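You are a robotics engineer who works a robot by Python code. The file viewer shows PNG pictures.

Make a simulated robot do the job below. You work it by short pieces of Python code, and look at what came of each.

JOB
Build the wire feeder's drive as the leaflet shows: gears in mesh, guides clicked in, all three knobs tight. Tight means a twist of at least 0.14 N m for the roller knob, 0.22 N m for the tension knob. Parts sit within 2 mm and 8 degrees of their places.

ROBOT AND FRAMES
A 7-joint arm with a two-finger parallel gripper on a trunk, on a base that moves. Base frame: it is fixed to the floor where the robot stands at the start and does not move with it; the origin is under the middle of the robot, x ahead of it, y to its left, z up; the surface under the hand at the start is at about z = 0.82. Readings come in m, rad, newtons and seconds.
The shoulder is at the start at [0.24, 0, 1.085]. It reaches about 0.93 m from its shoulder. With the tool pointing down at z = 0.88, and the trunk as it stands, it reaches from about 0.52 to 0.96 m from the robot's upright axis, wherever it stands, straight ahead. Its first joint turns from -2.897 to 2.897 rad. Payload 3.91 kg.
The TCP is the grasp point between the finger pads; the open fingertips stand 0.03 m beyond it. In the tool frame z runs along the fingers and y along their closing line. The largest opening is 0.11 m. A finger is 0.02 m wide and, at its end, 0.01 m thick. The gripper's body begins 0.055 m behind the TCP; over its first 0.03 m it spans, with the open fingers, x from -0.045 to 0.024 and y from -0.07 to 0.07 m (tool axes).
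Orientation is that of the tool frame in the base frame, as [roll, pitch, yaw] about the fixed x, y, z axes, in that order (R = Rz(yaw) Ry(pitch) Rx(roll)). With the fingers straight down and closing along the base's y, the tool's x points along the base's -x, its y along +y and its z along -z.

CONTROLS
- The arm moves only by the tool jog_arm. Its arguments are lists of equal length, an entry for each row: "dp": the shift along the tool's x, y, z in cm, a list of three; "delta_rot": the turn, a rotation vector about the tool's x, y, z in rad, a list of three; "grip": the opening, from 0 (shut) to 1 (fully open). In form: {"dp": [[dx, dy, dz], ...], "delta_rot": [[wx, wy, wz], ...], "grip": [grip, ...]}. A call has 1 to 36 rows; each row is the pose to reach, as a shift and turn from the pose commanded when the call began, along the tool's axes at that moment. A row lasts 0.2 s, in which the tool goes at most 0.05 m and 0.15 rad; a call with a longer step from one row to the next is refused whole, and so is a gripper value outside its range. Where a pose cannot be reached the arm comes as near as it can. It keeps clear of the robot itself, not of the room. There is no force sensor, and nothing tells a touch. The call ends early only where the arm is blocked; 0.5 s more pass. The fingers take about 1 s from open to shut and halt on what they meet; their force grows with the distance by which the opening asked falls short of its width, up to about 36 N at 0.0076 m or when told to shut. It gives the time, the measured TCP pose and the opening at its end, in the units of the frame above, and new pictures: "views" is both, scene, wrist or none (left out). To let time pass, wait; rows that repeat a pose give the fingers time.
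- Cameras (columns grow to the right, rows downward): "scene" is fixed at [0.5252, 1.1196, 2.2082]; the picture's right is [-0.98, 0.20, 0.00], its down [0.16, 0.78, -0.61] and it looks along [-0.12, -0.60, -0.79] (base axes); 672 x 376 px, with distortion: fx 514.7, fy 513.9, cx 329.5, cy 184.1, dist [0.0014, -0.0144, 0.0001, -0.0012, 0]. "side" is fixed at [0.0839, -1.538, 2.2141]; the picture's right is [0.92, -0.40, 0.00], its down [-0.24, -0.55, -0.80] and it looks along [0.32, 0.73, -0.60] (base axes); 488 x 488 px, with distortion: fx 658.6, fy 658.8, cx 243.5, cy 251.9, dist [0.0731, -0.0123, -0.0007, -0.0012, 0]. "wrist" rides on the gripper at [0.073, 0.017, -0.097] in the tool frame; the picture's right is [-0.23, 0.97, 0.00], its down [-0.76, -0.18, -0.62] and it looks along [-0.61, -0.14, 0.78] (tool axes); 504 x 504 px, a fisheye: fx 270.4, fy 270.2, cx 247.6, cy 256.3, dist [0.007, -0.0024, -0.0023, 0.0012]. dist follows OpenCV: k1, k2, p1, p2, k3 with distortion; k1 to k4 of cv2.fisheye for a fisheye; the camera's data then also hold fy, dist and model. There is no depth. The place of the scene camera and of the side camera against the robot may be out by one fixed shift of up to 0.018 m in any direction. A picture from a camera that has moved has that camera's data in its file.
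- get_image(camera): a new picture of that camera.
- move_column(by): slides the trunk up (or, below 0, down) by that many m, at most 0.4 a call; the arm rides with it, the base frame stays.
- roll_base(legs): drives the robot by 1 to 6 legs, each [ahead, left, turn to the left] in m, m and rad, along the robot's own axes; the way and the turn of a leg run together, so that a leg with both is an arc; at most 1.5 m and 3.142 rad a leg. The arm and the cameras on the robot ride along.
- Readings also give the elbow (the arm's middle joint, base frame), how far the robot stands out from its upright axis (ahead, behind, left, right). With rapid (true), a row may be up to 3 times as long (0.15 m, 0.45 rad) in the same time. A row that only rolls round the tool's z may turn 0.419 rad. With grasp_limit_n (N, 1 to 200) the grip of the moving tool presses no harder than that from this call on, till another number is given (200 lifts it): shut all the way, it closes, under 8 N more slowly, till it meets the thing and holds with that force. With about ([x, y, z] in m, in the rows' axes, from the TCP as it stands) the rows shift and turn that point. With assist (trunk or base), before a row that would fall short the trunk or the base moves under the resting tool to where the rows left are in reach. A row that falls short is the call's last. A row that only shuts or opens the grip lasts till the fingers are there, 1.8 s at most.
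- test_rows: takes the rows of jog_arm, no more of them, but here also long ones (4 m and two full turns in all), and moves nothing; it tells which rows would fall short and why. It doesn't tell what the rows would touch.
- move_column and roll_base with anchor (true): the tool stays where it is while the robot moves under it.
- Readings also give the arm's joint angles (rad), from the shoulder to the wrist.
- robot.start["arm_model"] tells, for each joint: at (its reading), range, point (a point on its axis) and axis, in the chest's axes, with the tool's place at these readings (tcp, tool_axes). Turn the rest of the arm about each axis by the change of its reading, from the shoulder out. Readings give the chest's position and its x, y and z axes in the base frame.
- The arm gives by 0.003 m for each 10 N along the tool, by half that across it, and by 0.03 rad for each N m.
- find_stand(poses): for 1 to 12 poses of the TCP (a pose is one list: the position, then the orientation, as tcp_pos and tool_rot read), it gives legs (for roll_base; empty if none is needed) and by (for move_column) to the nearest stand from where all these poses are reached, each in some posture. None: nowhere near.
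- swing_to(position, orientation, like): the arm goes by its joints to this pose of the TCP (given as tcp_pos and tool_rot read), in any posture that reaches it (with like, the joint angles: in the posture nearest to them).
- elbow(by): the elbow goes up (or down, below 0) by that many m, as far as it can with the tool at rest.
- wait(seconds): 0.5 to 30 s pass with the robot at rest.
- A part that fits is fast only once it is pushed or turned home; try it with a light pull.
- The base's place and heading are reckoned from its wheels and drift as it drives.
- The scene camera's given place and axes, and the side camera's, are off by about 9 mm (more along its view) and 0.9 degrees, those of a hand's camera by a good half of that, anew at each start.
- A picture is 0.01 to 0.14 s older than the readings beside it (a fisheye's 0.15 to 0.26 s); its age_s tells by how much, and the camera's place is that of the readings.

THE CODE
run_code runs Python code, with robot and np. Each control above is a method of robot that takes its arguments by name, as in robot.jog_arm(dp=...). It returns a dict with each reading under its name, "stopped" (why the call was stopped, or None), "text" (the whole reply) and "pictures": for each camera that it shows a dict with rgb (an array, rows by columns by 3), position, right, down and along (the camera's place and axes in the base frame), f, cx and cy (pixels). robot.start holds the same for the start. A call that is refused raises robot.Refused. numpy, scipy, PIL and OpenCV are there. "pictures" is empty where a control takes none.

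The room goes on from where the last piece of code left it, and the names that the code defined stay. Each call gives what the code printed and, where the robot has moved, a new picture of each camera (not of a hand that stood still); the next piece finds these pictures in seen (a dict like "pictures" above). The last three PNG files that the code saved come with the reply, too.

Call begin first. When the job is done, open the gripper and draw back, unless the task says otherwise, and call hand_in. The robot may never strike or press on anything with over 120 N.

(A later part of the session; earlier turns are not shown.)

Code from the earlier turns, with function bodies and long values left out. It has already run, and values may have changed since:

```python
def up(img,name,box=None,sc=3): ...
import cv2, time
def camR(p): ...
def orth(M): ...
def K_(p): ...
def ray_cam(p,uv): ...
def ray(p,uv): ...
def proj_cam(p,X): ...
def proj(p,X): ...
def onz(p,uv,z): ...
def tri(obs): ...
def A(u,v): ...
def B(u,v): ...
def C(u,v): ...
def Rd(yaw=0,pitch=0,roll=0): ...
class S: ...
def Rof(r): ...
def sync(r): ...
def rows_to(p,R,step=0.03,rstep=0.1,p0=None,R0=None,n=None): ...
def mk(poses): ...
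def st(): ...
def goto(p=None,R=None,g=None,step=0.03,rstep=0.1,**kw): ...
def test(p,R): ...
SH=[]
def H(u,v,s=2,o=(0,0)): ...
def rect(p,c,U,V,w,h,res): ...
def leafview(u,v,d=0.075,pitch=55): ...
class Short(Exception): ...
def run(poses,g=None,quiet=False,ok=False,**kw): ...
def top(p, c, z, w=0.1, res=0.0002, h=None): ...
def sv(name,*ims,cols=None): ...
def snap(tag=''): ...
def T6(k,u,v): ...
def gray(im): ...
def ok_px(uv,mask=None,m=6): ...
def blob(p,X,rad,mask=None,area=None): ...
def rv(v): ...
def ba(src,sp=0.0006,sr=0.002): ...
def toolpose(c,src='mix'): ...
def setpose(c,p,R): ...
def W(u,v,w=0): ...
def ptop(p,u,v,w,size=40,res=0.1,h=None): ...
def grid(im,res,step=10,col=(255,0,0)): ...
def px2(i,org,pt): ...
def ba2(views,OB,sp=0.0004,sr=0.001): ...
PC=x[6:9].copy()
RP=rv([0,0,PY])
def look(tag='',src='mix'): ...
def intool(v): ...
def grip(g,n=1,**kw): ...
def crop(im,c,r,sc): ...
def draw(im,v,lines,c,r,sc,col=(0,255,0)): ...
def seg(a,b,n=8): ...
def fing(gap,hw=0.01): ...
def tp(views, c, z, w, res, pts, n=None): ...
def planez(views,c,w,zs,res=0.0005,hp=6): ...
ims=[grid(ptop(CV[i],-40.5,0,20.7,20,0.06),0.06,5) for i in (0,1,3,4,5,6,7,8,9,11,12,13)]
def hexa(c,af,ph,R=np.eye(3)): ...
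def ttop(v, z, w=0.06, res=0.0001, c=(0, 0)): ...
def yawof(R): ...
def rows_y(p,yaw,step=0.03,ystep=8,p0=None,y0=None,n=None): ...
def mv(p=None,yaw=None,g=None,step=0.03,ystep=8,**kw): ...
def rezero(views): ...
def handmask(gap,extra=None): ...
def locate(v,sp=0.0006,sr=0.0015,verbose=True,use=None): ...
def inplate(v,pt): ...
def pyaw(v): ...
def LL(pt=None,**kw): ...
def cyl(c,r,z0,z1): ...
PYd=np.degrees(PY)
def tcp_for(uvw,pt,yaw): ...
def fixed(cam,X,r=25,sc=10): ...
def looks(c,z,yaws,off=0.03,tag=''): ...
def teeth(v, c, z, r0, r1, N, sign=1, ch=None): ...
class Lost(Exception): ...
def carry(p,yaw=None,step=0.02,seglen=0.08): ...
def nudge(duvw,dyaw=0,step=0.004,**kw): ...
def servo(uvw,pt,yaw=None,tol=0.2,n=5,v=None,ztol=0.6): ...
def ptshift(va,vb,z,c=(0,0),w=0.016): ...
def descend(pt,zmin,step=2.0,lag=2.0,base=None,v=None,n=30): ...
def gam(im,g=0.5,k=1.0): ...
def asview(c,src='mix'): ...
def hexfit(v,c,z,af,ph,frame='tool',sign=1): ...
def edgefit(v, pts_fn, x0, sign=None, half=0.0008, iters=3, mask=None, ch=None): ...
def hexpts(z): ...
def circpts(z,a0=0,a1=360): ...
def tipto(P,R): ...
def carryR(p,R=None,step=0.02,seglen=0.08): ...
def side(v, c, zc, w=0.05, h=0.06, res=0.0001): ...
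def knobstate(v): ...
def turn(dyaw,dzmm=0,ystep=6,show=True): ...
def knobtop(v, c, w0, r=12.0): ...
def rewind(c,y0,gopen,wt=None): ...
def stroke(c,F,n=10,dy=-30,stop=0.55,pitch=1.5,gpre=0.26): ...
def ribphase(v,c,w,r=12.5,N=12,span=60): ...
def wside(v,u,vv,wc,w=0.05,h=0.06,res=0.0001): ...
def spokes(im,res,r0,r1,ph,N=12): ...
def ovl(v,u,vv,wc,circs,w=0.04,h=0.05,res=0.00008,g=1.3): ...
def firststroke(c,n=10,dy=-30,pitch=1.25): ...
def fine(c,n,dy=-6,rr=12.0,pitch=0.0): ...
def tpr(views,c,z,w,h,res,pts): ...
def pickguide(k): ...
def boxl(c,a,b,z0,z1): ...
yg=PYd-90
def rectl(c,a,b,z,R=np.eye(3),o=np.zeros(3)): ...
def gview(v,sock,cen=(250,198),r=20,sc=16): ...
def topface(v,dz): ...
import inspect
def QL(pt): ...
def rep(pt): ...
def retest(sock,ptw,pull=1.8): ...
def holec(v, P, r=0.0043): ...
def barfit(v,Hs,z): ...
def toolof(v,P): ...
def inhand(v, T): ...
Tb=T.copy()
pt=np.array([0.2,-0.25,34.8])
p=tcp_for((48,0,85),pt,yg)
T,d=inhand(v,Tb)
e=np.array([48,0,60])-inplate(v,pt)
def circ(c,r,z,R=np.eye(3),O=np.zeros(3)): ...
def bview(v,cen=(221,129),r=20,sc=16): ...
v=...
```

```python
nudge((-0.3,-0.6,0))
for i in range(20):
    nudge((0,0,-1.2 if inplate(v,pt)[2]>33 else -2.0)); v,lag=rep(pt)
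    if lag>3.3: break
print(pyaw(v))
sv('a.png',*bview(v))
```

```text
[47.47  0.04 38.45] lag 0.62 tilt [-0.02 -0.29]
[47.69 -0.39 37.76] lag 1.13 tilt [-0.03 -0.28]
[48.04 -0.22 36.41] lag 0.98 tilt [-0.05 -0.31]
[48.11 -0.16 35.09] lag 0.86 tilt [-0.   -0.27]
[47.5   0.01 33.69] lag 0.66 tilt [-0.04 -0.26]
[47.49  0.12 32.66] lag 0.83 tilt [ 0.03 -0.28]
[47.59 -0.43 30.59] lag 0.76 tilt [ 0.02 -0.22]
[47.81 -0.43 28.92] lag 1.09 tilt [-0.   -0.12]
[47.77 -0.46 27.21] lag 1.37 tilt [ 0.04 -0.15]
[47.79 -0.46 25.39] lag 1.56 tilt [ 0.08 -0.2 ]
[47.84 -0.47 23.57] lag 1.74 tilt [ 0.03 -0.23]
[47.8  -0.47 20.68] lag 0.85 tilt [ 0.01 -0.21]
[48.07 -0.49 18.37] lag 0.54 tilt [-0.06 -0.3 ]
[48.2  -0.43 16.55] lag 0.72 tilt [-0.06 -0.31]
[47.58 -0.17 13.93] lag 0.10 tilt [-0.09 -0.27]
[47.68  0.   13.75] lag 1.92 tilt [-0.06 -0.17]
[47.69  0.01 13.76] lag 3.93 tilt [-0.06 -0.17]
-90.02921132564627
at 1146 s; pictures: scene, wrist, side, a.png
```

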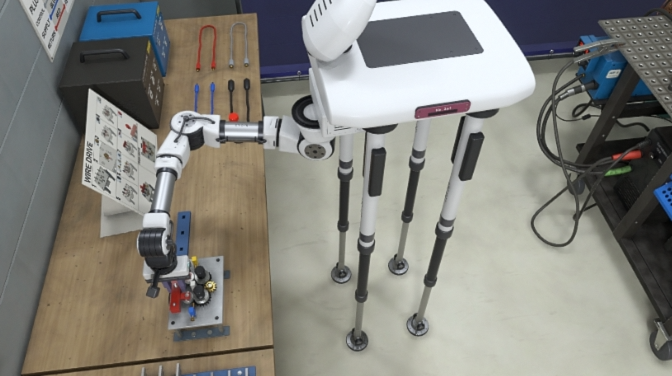

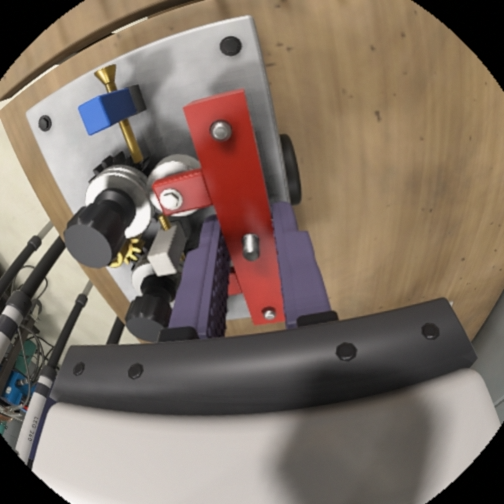

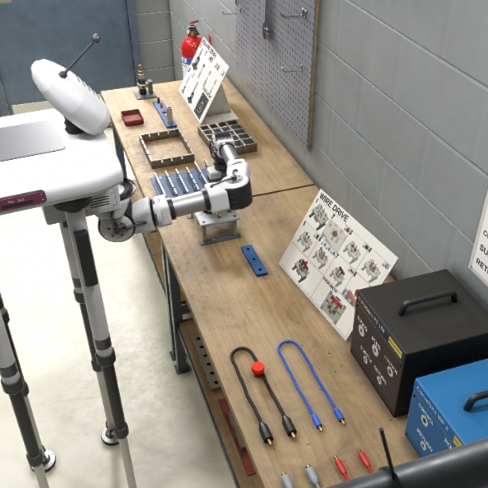

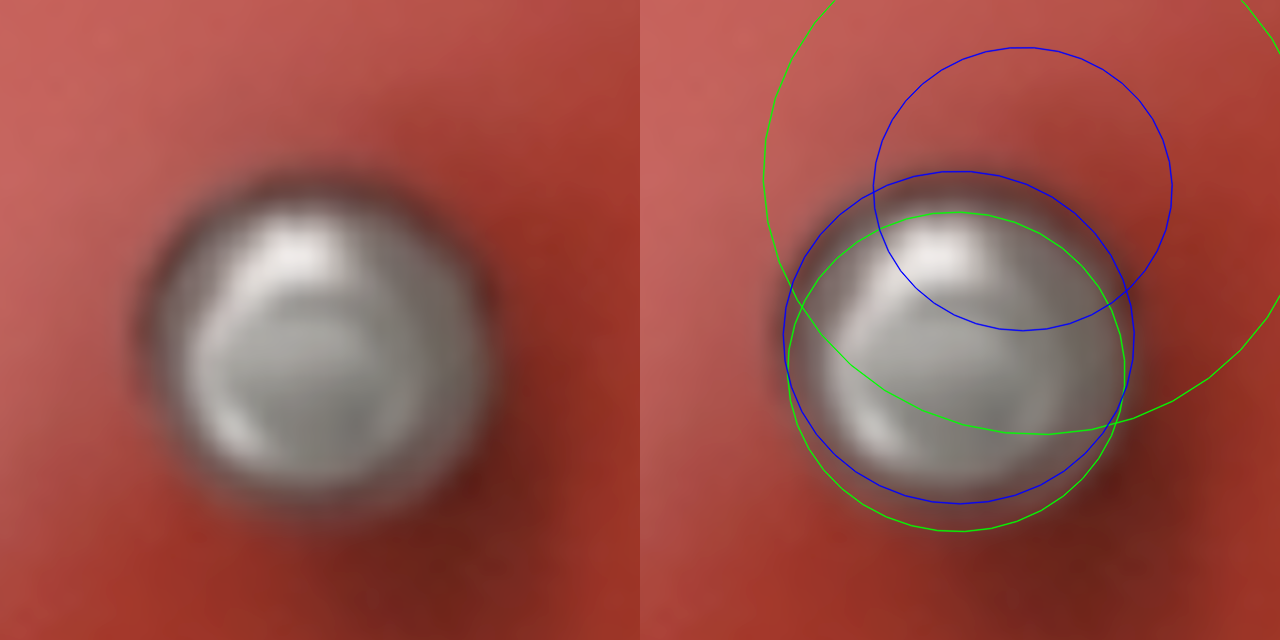

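```python
nudge((0,0,-2)); v,lag=rep(pt)
nudge((0,0,lag-1.0)); v,lag=rep(pt)
grip(0.30,quiet=True)
nudge((0,0,20),step=0.006); nudge((0,0,40),step=0.015)
v=LL()
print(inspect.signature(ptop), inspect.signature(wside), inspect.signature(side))
sv('a.png',ptop(v,15,0,34,0.21,0.0002))
```

```text
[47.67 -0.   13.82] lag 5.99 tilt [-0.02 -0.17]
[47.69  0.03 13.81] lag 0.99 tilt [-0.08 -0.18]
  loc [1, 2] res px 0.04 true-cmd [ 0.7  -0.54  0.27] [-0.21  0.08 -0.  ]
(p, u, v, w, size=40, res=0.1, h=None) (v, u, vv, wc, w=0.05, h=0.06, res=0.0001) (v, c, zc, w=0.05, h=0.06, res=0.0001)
at 1151 s; pictures: scene, wrist, side, a.png
```

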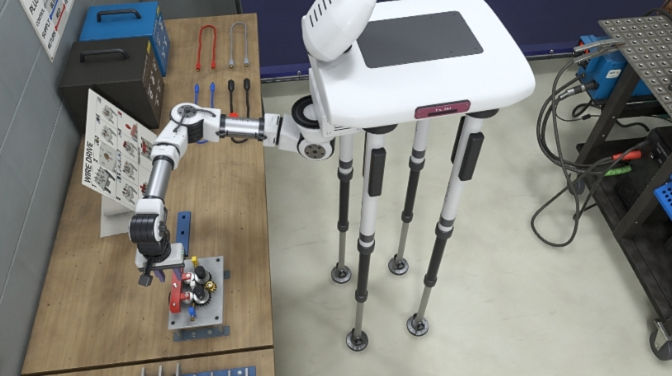

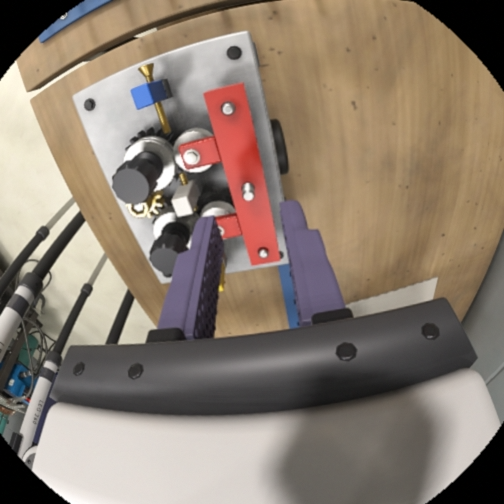

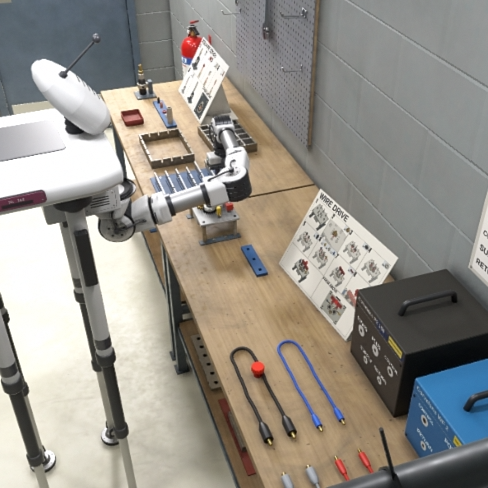

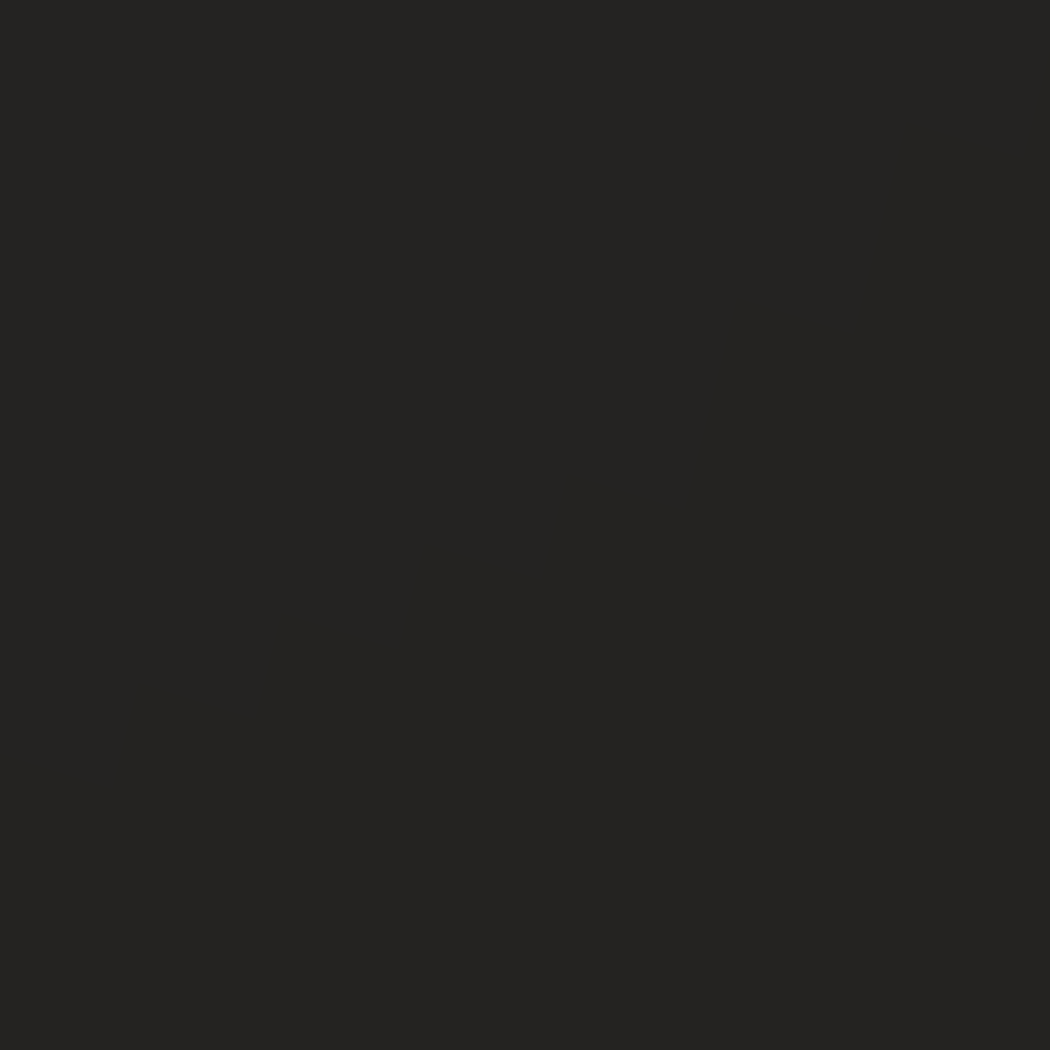

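```python
cand=[(k,len(x)) for k,x in list(globals().items()) if isinstance(x,list) and len(x)>20 and isinstance(x[0],dict)]
print(cand)
sv('a.png',ptop(v,15,0,34,210,0.2))
```

```text
[('SH', 602)]
at 1151 s; pictures: a.png
```

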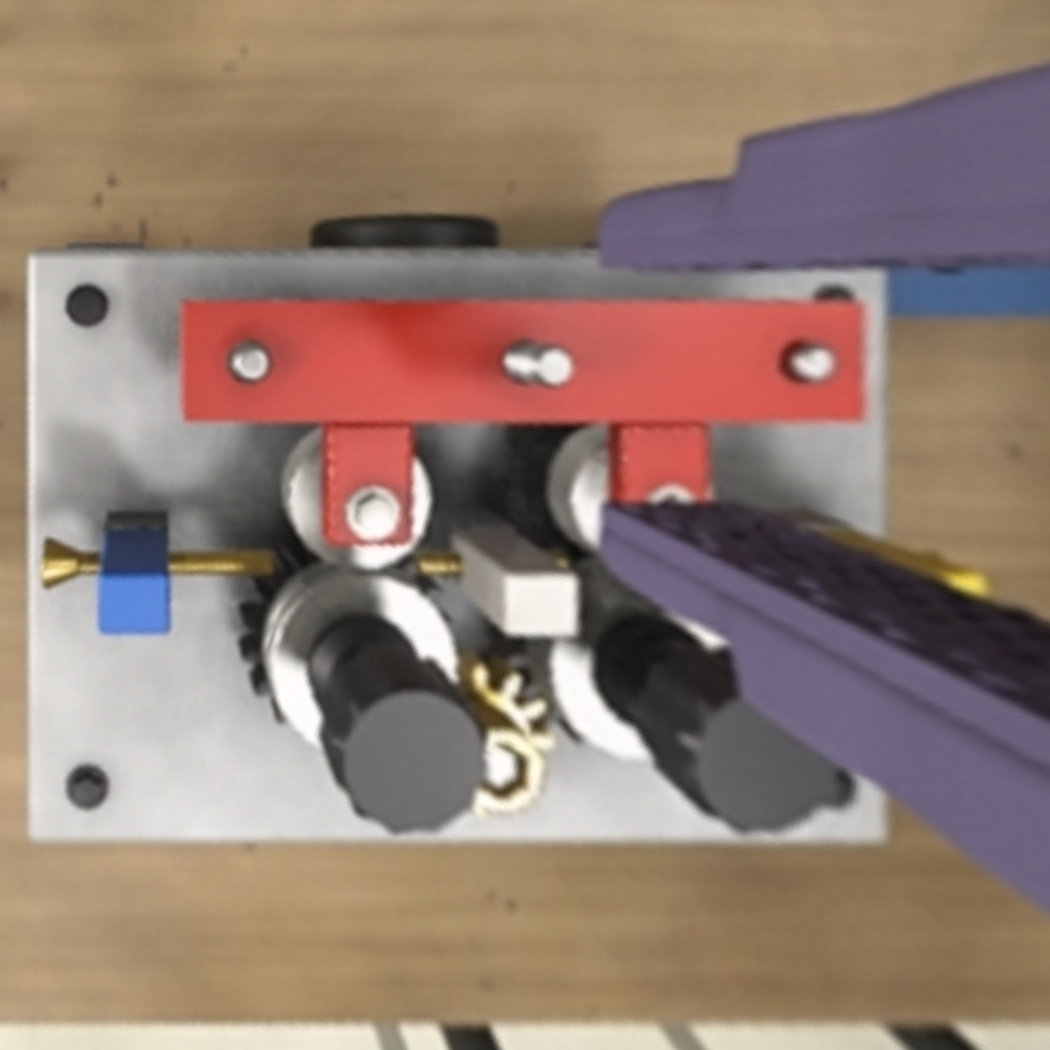

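```python
def uvw(P): return (np.array(P)-PC)@RP*1000
idx=[(i,uvw(s['tp']).round(0)) for i,s in enumerate(SH) if 'tp' in s and i>430]
sel=[]
for tgt in [(2,78,58.7),(2,0,60),(2,-78,62)]:
    i=min(idx,key=lambda t:np.linalg.norm(t[1]-np.array(tgt)))[0]; sel.append(i)
print(sel,[uvw(SH[i]['tp']).round(1) for i in sel])
ims=[]
for i,st_ in zip(sel,[(48,55),(48,0),(48,-55)]):
    w=locate(SH[i],verbose=False)
    c=proj(w,W(st_[0],st_[1],12)[None])[0]; cen=(int(c[0]),int(c[1])); r=24; sc=9
    im=gam(crop(w['rgb'],cen,r,sc),1.2,1.0).copy(); im0=im.copy()
    draw(im,w,[circ(st_,8,14,RP,PC)],cen,r,sc,(0,255,0))
    draw(im,w,[circ(st_,8,0,RP,PC)],cen,r,sc,(255,0,0))
    ims+= [im0,im]
sv('a.png',ims[0],ims[2],ims[4],ims[1],ims[3],ims[5],cols=3)
```

```text
Traceback (most recent call last):
  File "code131", line 5, in <module>
    i=min(idx,key=lambda t:np.linalg.norm(t[1]-np.array(tgt)))[0]; sel.append(i)
      ~~~^^^^^^^^^^^^^^^^^^^^^^^^^^^^^^^^^^^^^^^^^^^^^^^^^^^^^
ValueError: min() iterable argument is empty
at 1151 s; pictures: none, as the robot has not moved
```

```python
idx=[(i,uvw(s['tcp'])) for i,s in enumerate(SH) if i>430]
sel=[]
for tgt in [(2,78,58.7),(2,0,60),(2,-78,62)]:
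    i=min(idx,key=lambda t:np.linalg.norm(t[1]-np.array(tgt)))[0]; sel.append(i)
print(sel,[uvw(SH[i]['tcp']).round(1) for i in sel])
ims=[]
for i,st_ in zip(sel,[(48,55),(48,0),(48,-55)]):
    w=locate(asview(SH[i],'meas'),verbose=False)
    c=np.array(proj(w,W(st_[0],st_[1],12)[None])).reshape(-1); cen=(int(c[0]),int(c[1])); r=24; sc=9
    im=gam(crop(w['rgb'],cen,r,sc),1.2,1.0).copy(); im0=im.copy()
    draw(im,w,[circ(st_,8,14,RP,PC)],cen,r,sc,(0,255,0))
    draw(im,w,[circ(st_,8,0,RP,PC)],cen,r,sc,(255,0,0))
    ims+= [im0,im]
sv('a.png',ims[0],ims[2],ims[4],ims[1],ims[3],ims[5],cols=3)
```

```text
[480, 434, 536] [array([ 1.6, 78.1, 58.8]), array([ 2.6, -0. , 61.4]), array([  1.6, -78. ,  62.8])]
at 1151 s; pictures: a.png
```

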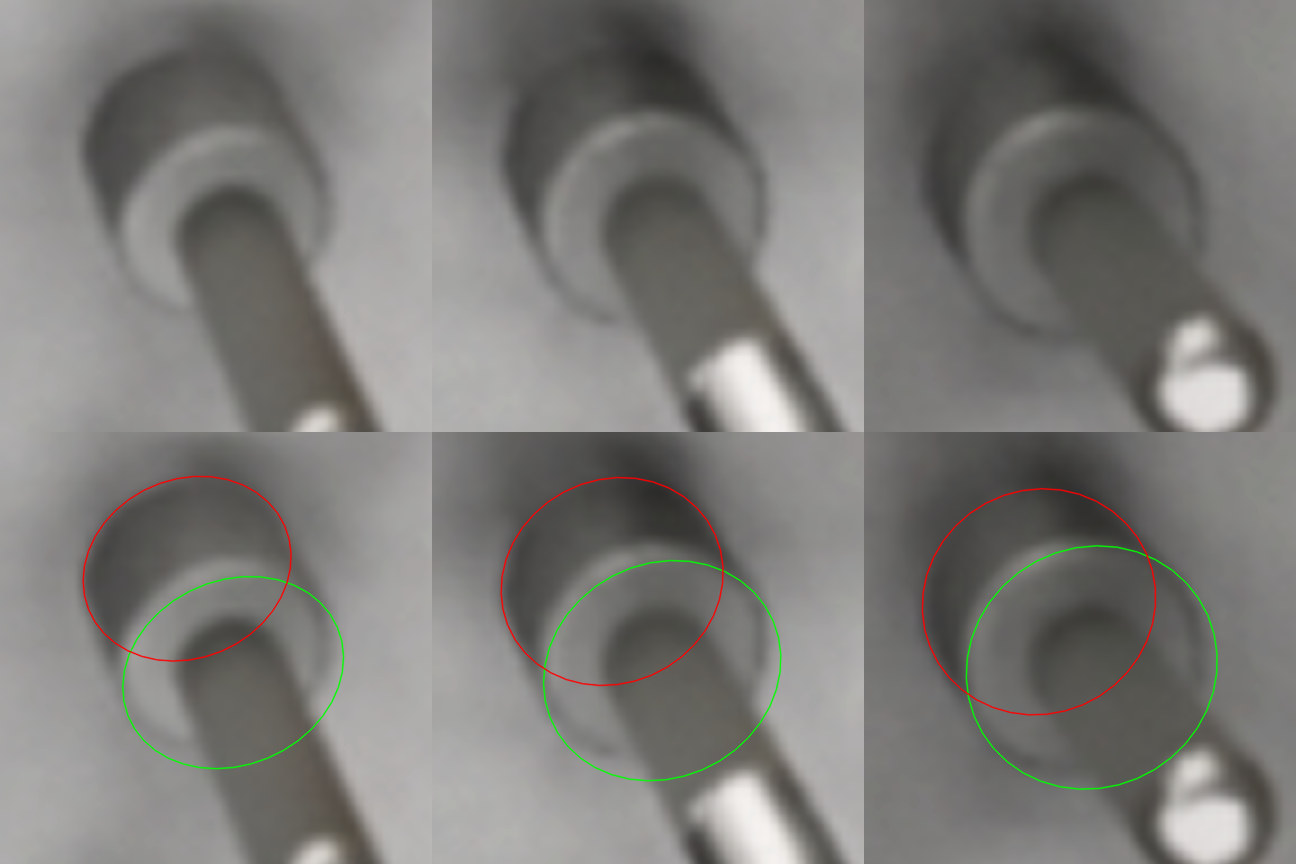

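```python
mv(W(90,0,125),-130,g=0.8,quiet=True)
mv(W(115,0,125),PYd-180,quiet=True)
mv(W(115,0,75),PYd-180,step=0.015)
v=LL(); vr=v
def plane_u(v,u,vc,wc,wd,h,res):
    nv=int(wd/res); nh=int(h/res)
    vv=vc+(np.arange(nv)-(nv-1)/2)*res; ww=wc-(np.arange(nh)-(nh-1)/2)*res
    VV,WW=np.meshgrid(vv,ww); X=PC+(np.stack([np.full_like(VV,u),VV,WW],-1).reshape(-1,3)/1000)@RP.T
    uv=np.array(proj(v,X)).reshape(nh,nv,2).astype(np.float32)
    return cv2.remap(v['rgb'],uv[...,0],uv[...,1],cv2.INTER_CUBIC)
import cv2
im=plane_u(v,60,0,20,160,60,0.125).copy()
for w_ in [11.3,34.2]:
    y=int(round((20-w_)/0.125+239.5)); cv2.line(im,(0,y),(60,y),(0,255,0),1); cv2.line(im,(1220,y),(1280,y),(0,255,0),1)
sv('a.png',im)
```

```text
t1156 tcp [0.8744 0.3605 0.985 ] err mm [-1.5 -1.4  0.5] deg [-0.25  0.14  0.  ] gap 0.088 q [ 0.22  1.8  -1.7   1.44 -1.33  1.48  1.28]
locate: too few 0
at 1156 s; pictures: scene, wrist, side, a.png
```

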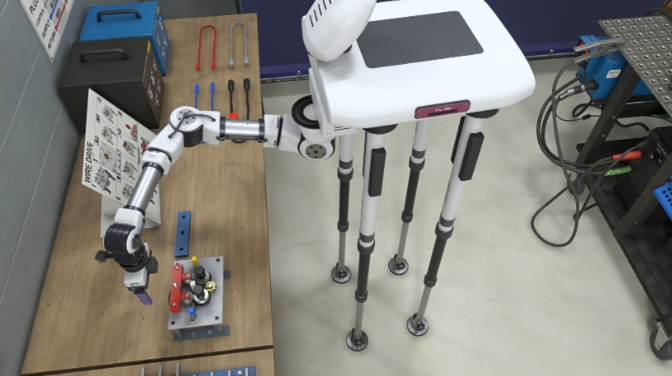

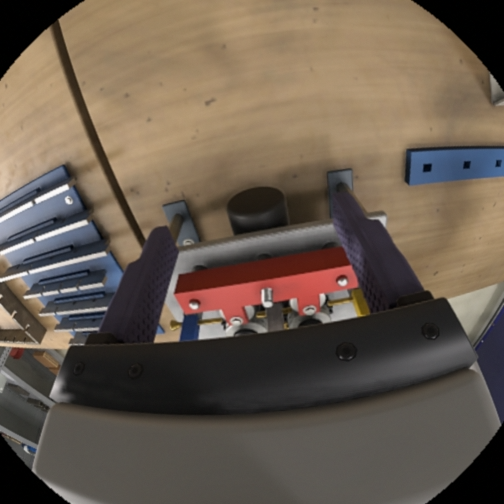

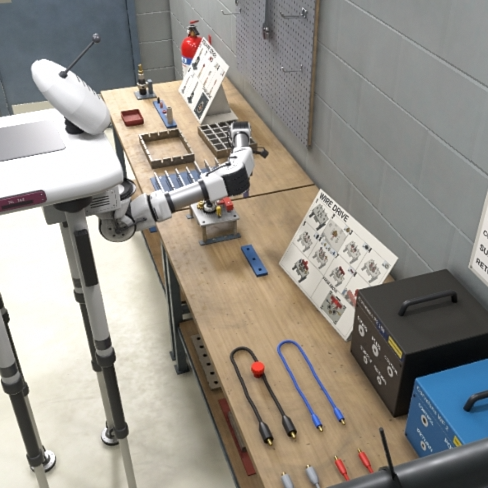

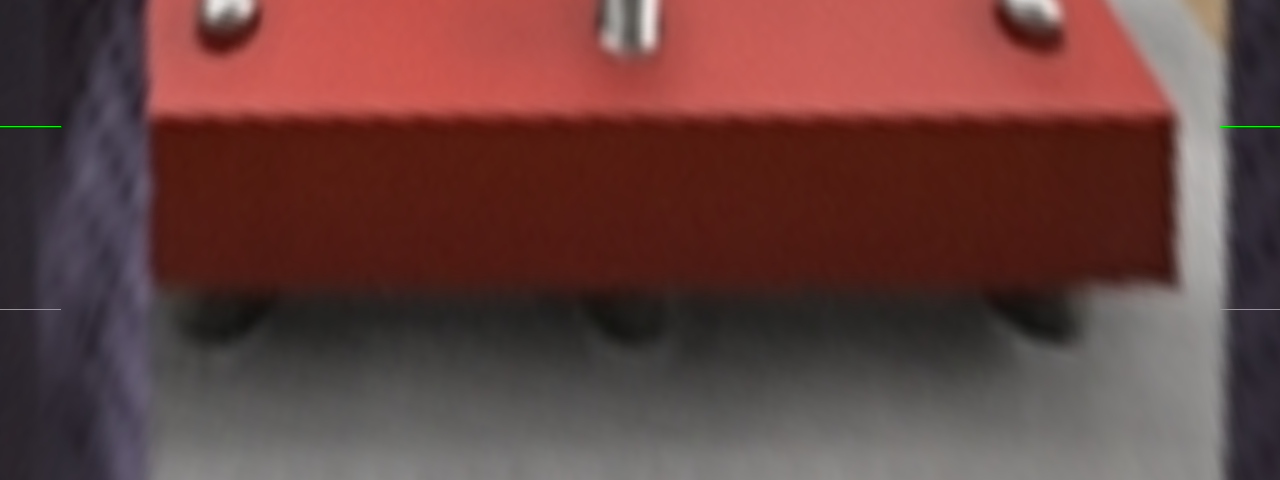

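```python
mv(W(115,0,135),PYd-180,step=0.015,quiet=True)
mv([0.78,0.25,1.06],-110,g=0.6,quiet=True)
print(test(np.array([0.64,-0.35,0.98]),Rd(-95)))
mv([0.70,-0.05,1.04],-95,quiet=True)
mv([0.64,-0.35,0.99],-95)
v=look(); k1=v
sv('a.png',grid(top(v,(0.62,-0.36),0.85,0.18,0.0002),0.0002))
```

```text
every row is in reach
t1165 tcp [ 0.6384 -0.351   0.9916] err mm [-1.6 -1.   1.6] deg [-0.13 -0.14  0.31] gap 0.066 q [ 1.87  1.62 -1.46  1.74 -1.5   1.67 -1.61]
at 1166 s; pictures: scene, wrist, side, a.png
```

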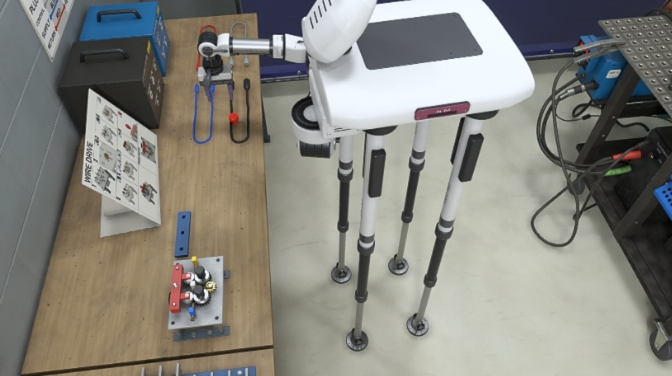

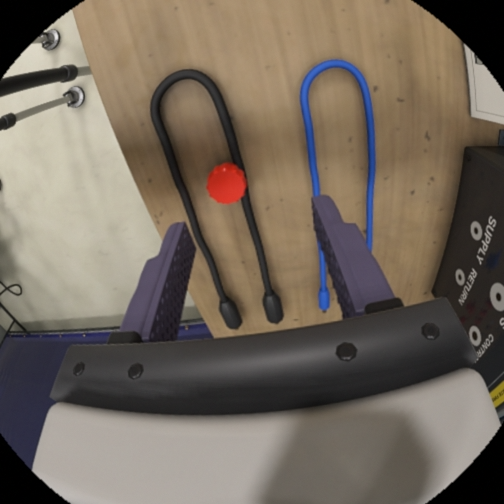

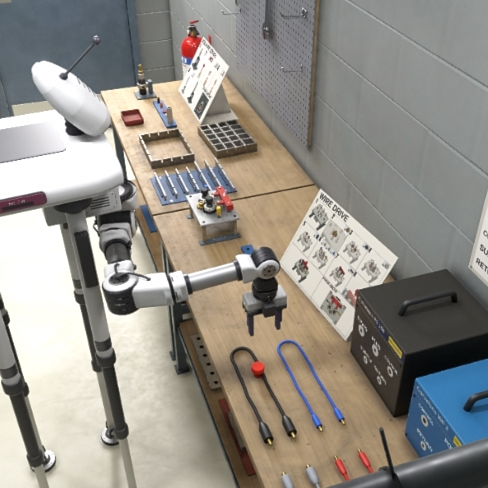

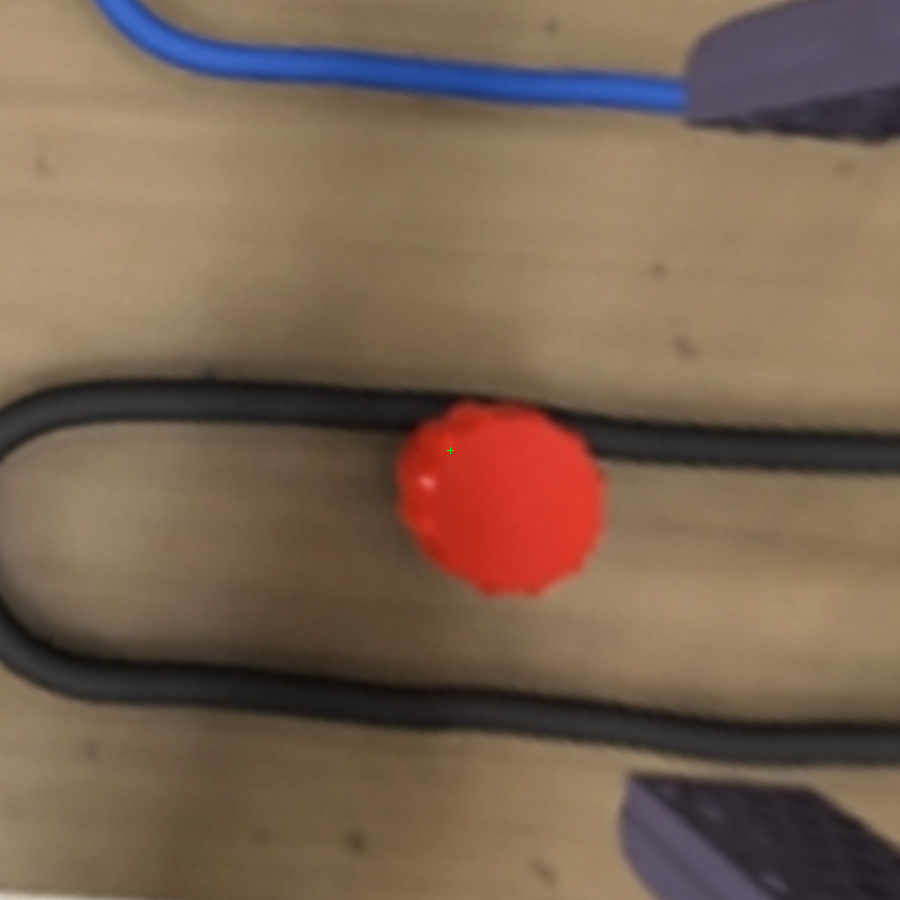

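```python
c0=np.array([0.610,-0.371])
def over(c,z,yaw,off):
    R=Rd(yaw); return np.array([c[0],c[1],z])+R[:,0]*off
K=[k1]
for yaw,off,z in [(-140,0.015,0.935),(-95,0.02,0.925),(-55,0.0,0.935)]:
    p=over(c0,z,yaw,off); t=test(p,Rd(yaw)); print(yaw,p,t)
    if 'every' in str(t):
        mv(p,yaw,g=0.7); K.append(look())
sv('a.png',*[crop(k['rgb'],tuple(np.array(proj(k,np.array([[c0[0],c0[1],0.845]]))).reshape(-1).astype(int)),50,5) for k in K],cols=2)
```

```text
-140 [ 0.6215 -0.3614  0.935 ] every row is in reach
t1167 tcp [ 0.6208 -0.3628  0.9384] err mm [-0.7 -1.4  3.4] deg [-0.04  0.19 -0.29] gap 0.0769 q [ 1.92  1.57 -1.55  1.75 -1.57  1.59 -0.86]
-95 [ 0.6117 -0.3511  0.925 ] every row is in reach
t1169 tcp [ 0.6118 -0.3519  0.9283] err mm [ 0.1 -0.8  3.3] deg [-0.18 -0.08  0.03] gap 0.0769 q [ 1.95  1.57 -1.56  1.81 -1.58  1.58 -1.62]
-55 [ 0.61  -0.371  0.935] every row is in reach
t1171 tcp [ 0.6105 -0.3721  0.937 ] err mm [ 0.5 -1.1  2. ] deg [-0.09 -0.17  0.13] gap 0.0769 q [ 1.94  1.58 -1.55  1.74 -1.56  1.58 -2.38]
at 1172 s; pictures: scene, wrist, side, a.png
```

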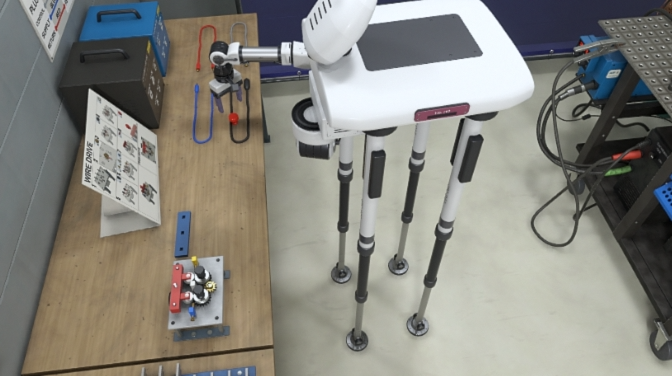

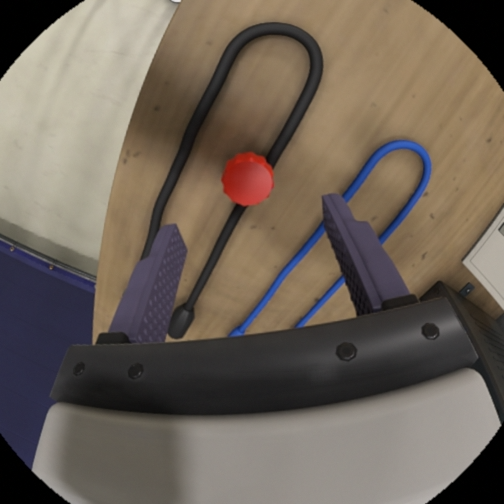

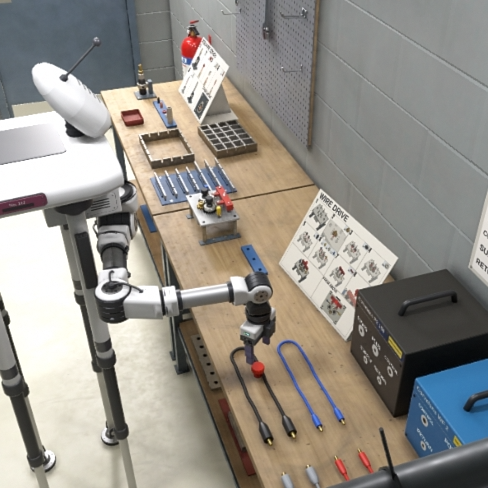

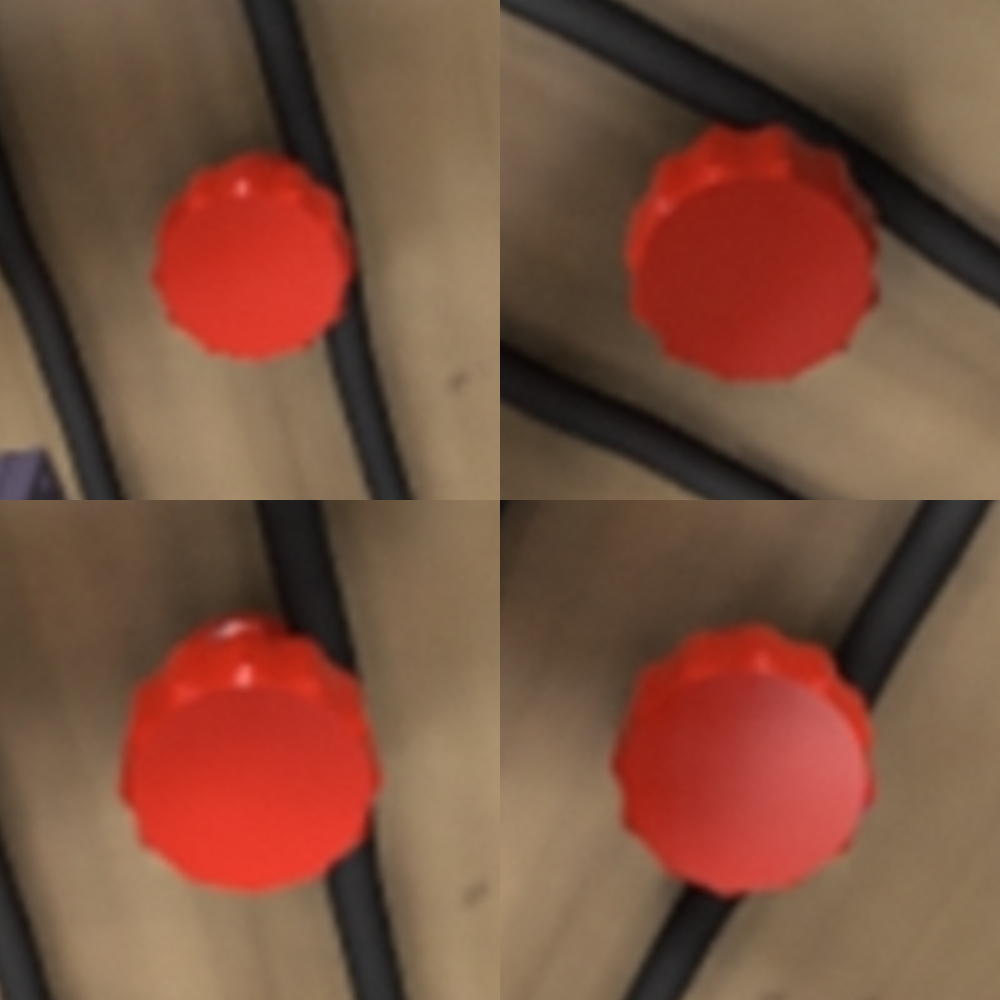

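```python
cens=[np.array(proj(k,np.array([[c0[0],c0[1],0.845]]))).reshape(-1).astype(int) for k in K]
pix=[(252,278),(255,279),(250,290),(245,280)]
obs=[(k,(c[0]+(p[0]-249.5)/5-0.5,c[1]+(p[1]-249.5)/5-0.5)) for k,c,p in zip(K,cens,pix)]
X=tri(obs); print(X)
X0=np.array(X[0] if isinstance(X,tuple) else X)
ims=[]
for k in K:
    im=top(k,X0[:2],X0[2],0.05,0.0001).copy()
    cv2.circle(im,(250,250),160,(0,255,0),1); cv2.circle(im,(250,250),175,(0,255,255),1)
    ims.append(im)
sv('a.png',*ims,cols=2)
```

```text
(array([ 0.6093, -0.372 ,  0.8523]), [array([-0.7, -0.2]), array([0.7, 0.5]), array([ 0.8, -0.3]), array([ 0.2, -0.2])])
at 1172 s; pictures: a.png
```

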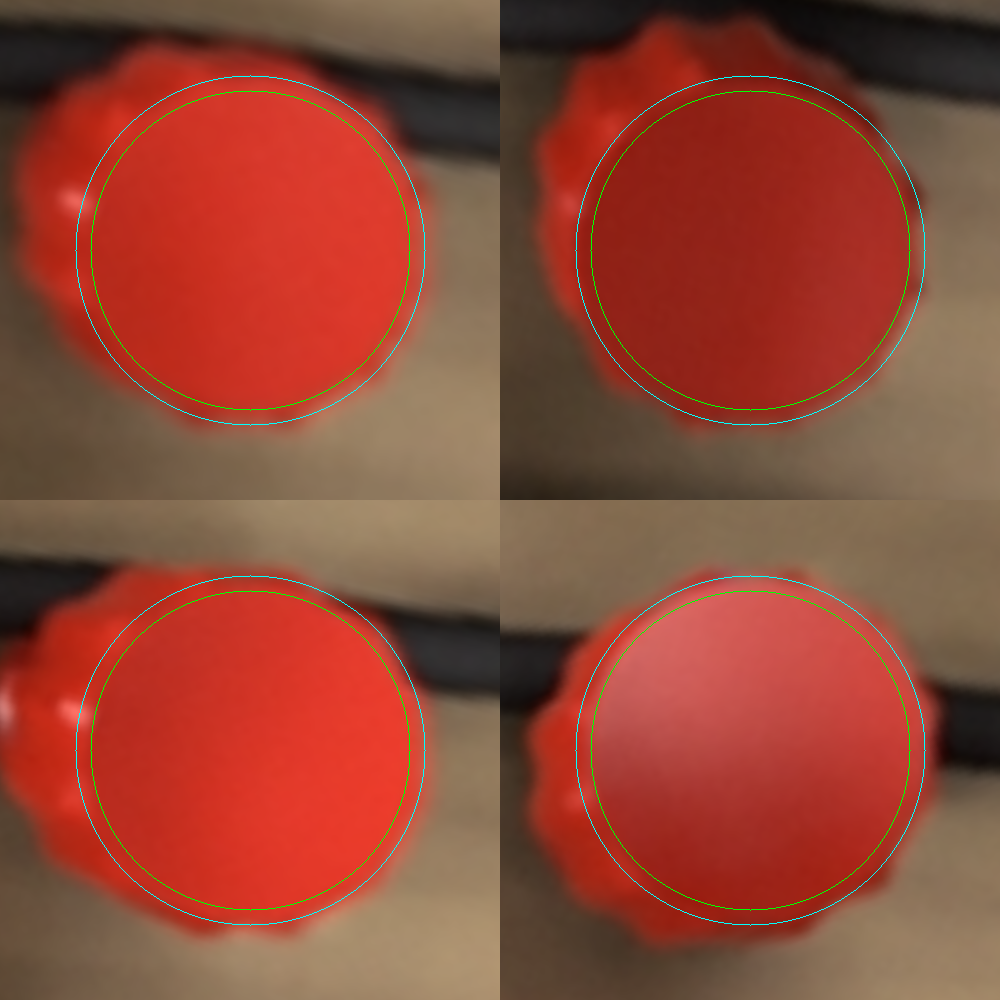

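```python
KR=np.array([0.6093,-0.372,0.8523])
mv([KR[0],KR[1],0.925],-90,g=0.46,quiet=True)
mv([KR[0],KR[1],0.888],-90,step=0.012)
def redtop(v,X,r=0.0172):
    # far-side rim of the head (red against the ground), in the plane z=X[2]
    d=X[:2]-v['position'][:2]; a0=np.degrees(np.arctan2(d[1],d[0]))
    fn0=circpts(X[2],a0-100,a0+100)
    fn=lambda x: fn0([x[0],x[1],x[2]])
    x,e,n=edgefit(v,fn,[X[0],X[1],r],sign=-1,half=0.003,mask=handmask(v['gap']),ch=lambda im: im[...,0].astype(float)-im[...,1])
    return x,e,n
v=look(); x,e,n=redtop(v,KR); print(x,e,n,toolof(v,[x[0],x[1],KR[2]]).round(2))
im=top(v,KR[:2],KR[2],0.06,0.0001).copy(); cv2.circle(im,(300,300),170,(0,255,0),1); sv('a.png',im)
```

```text
t1174 tcp [ 0.61   -0.3738  0.8924] err mm [ 0.7 -1.8  4.4] deg [-0.17 -0.03  0.01] gap 0.051 q [ 1.94  1.55 -1.62  1.74 -1.61  1.52 -1.77]
[ 0.6094 -0.372   0.018 ] 0.2791713185348965 60 [ 1.22  0.05 38.08]
at 1175 s; pictures: scene, wrist, side, a.png
```

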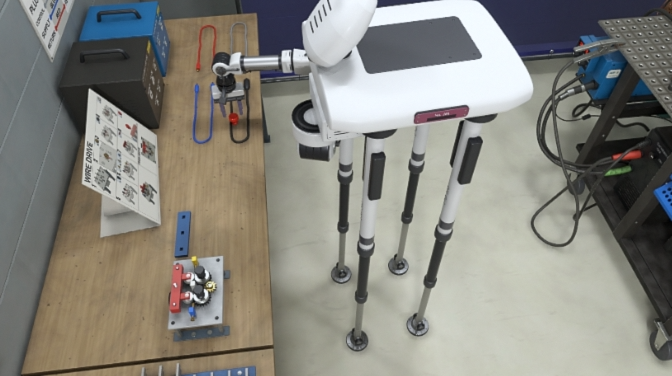

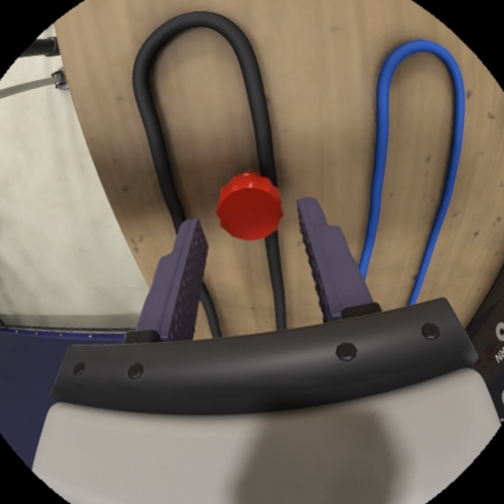

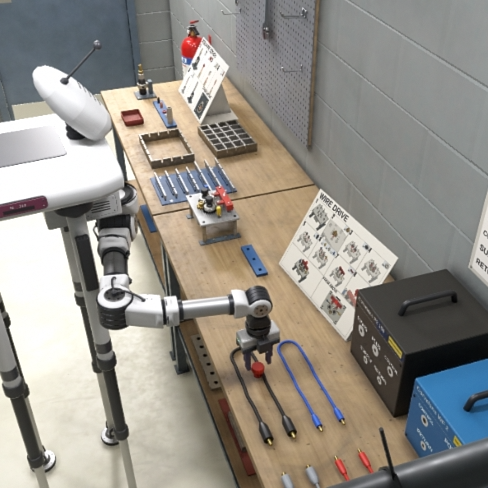

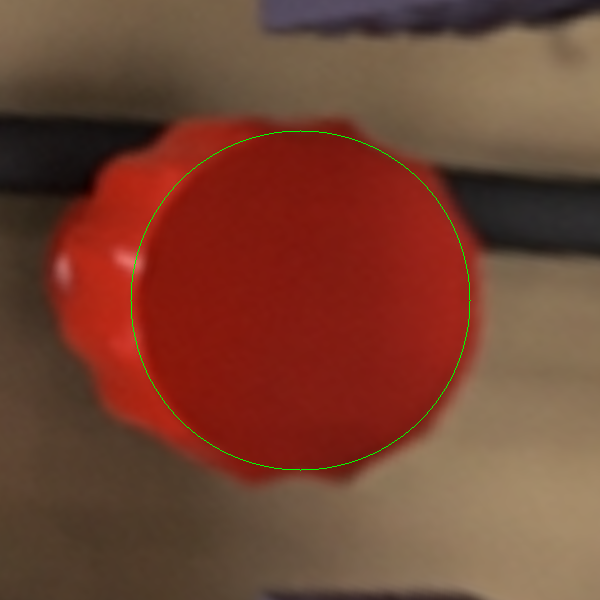

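```python
mv(S.p+np.array([0,0.0008,0.867-v['tp'][2]]),step=0.006)
v=look(); x,e,n=redtop(v,KR); t=toolof(v,[x[0],x[1],KR[2]]); print(x,e,n,t.round(2))
if abs(t[0]-0.2)>0.7 or abs(t[1]+0.25)>0.8:
    mv(S.p+v['tR']@np.array([t[0]-0.2,t[1]+0.25,0])/1000*[1,1,0])
    v=look(); x,e,n=redtop(v,KR); t=toolof(v,[x[0],x[1],KR[2]]); print(x,e,n,t.round(2))
vpre=v
grip(0.37,quiet=True); grip(0.0,grasp_limit_n=24); robot.wait(seconds=0.5)
v=look(); vk0=v
print(v['tp'],v['gap'])
sv('a.png',crop(vpre['rgb'],(250,225),60,5),crop(v['rgb'],(250,225),60,5))
```

```text
t1176 tcp [ 0.6091 -0.3733  0.8666] err mm [-0.2 -2.1  2. ] deg [-0.06 -0.03  0.01] gap 0.051 q [ 1.94  1.52 -1.66  1.73 -1.64  1.49 -1.77]
[ 0.6091 -0.3734  0.0175] 0.031412488494098736 60 [-0.64 -0.61 13.9 ]
t1177 tcp [ 0.6101 -0.3737  0.8681] err mm [ 1.2 -1.7  3.5] deg [-0.17 -0.03  0.01] gap 0.051 q [ 1.94  1.52 -1.66  1.73 -1.64  1.49 -1.77]
[ 0.6091 -0.3733  0.0177] 0.2758826440095504 60 [-0.26 -0.53 14.5 ]
t1179 tcp [ 0.6101 -0.3732  0.8682] err mm [ 1.2 -1.2  3.6] deg [-0.17 -0.03  0.01] gap 0.036 q [ 1.94  1.52 -1.66  1.73 -1.64  1.49 -1.77]
[ 0.6096 -0.3731  0.8668] 0.036
at 1180 s; pictures: scene, wrist, side, a.png
```

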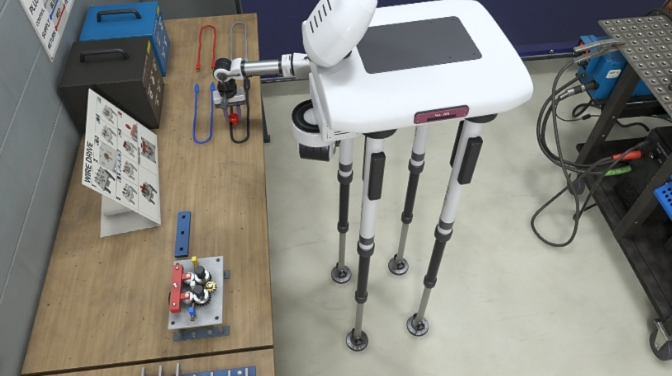

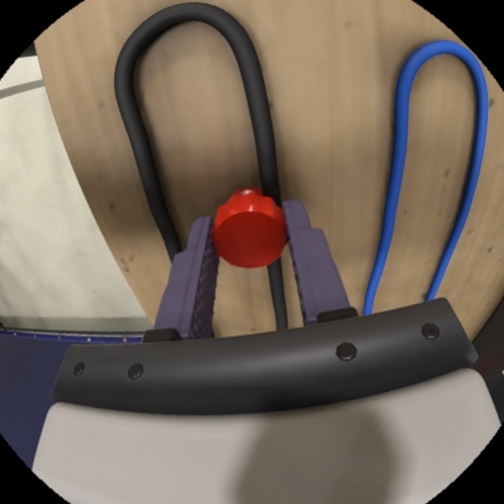

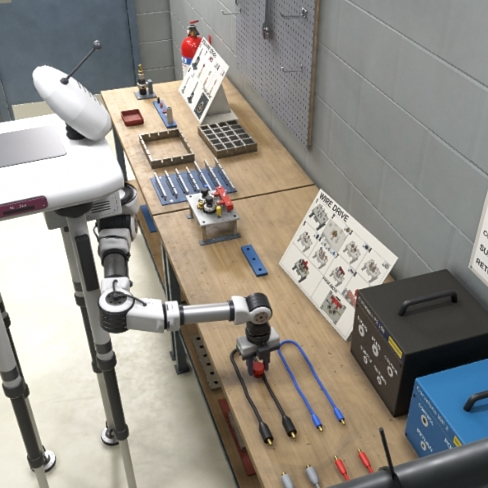

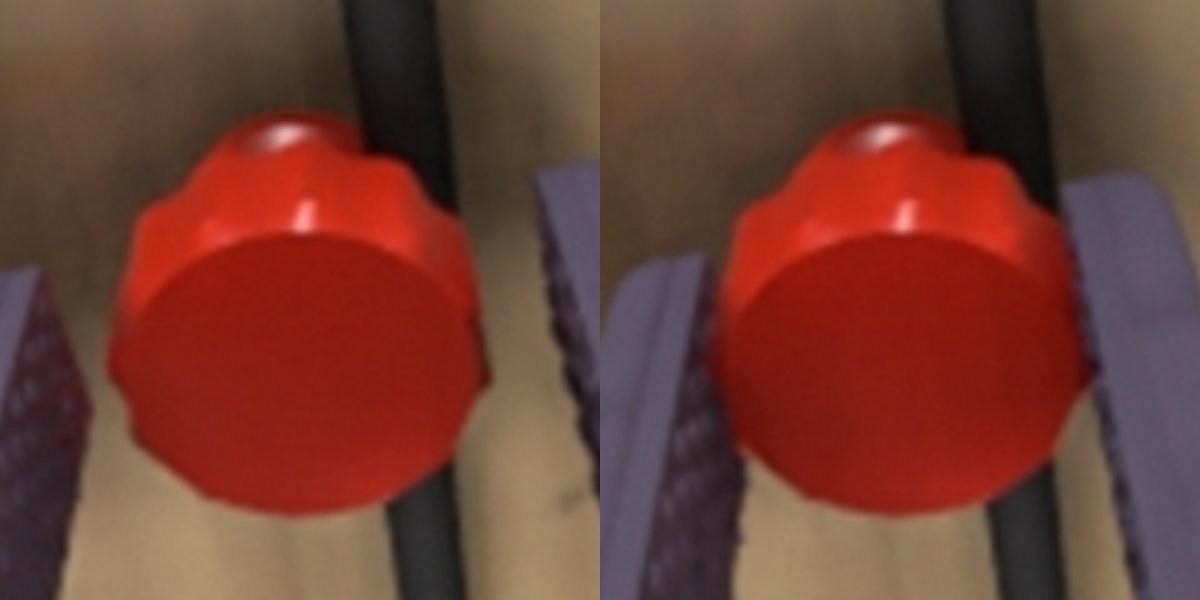

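```python
mv(S.p+[0,0,0.012],step=0.003,quiet=True); mv(S.p+[0,0,0.05],step=0.01)
v=look(); vk1=v
def upright(v):
    vt=intool(v); Q=np.diag([1,-1,-1.]); w=dict(vt)
    for k in ['position','right','down','along']: w[k]=Q@np.array(vt[k])
    return w
def rimfit(v,X,r=0.017,mask=None):
    d=X[:2]-v['position'][:2]; a0=np.degrees(np.arctan2(d[1],d[0]))
    fa=circpts(X[2],a0-35,a0+35); fb=circpts(X[2],a0+180-70,a0+180+70)
    def fn(x):
        P1,N1=fa(x); P2,N2=fb(x); return np.r_[P1,P2],np.r_[-N1,N2]
    x,e,n=edgefit(v,fn,[X[0],X[1],r],sign=1,half=0.0018,mask=mask,ch=lambda im: im[...,0].astype(float)-0.7*im[...,1])
    return x,e,n
w=upright(v)
for zt in [13,14,15]:
    x,e,n=rimfit(w,np.array([0,0.0003,-zt/1000])); print(zt,(x*1000).round(2),round(e,2),n)
x,e,n=rimfit(w,np.array([0,0.0003,-0.014]))
im=top(w,(0,0),-0.014,0.06,0.0001).copy(); cv2.circle(im,(int(300-x[1]*1e4),int(300-x[0]*1e4)),int(x[2]*1e4),(0,255,0),1)
sv('a.png',top(w,(0,0),-0.014,0.06,0.0001),im)
```

```text
t1182 tcp [ 0.6099 -0.3701  0.9297] err mm [1.  1.9 3.1] deg [-0.17 -0.03  0.01] gap 0.036 q [ 1.94  1.6  -1.57  1.75 -1.54  1.56 -1.77]
13 [ 0.55  0.26 16.88] 0.22 107
14 [-0.16  0.4  17.03] 0.25 107
15 [-0.87  0.55 17.19] 0.22 107
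at 1183 s; pictures: scene, wrist, side, a.png
```

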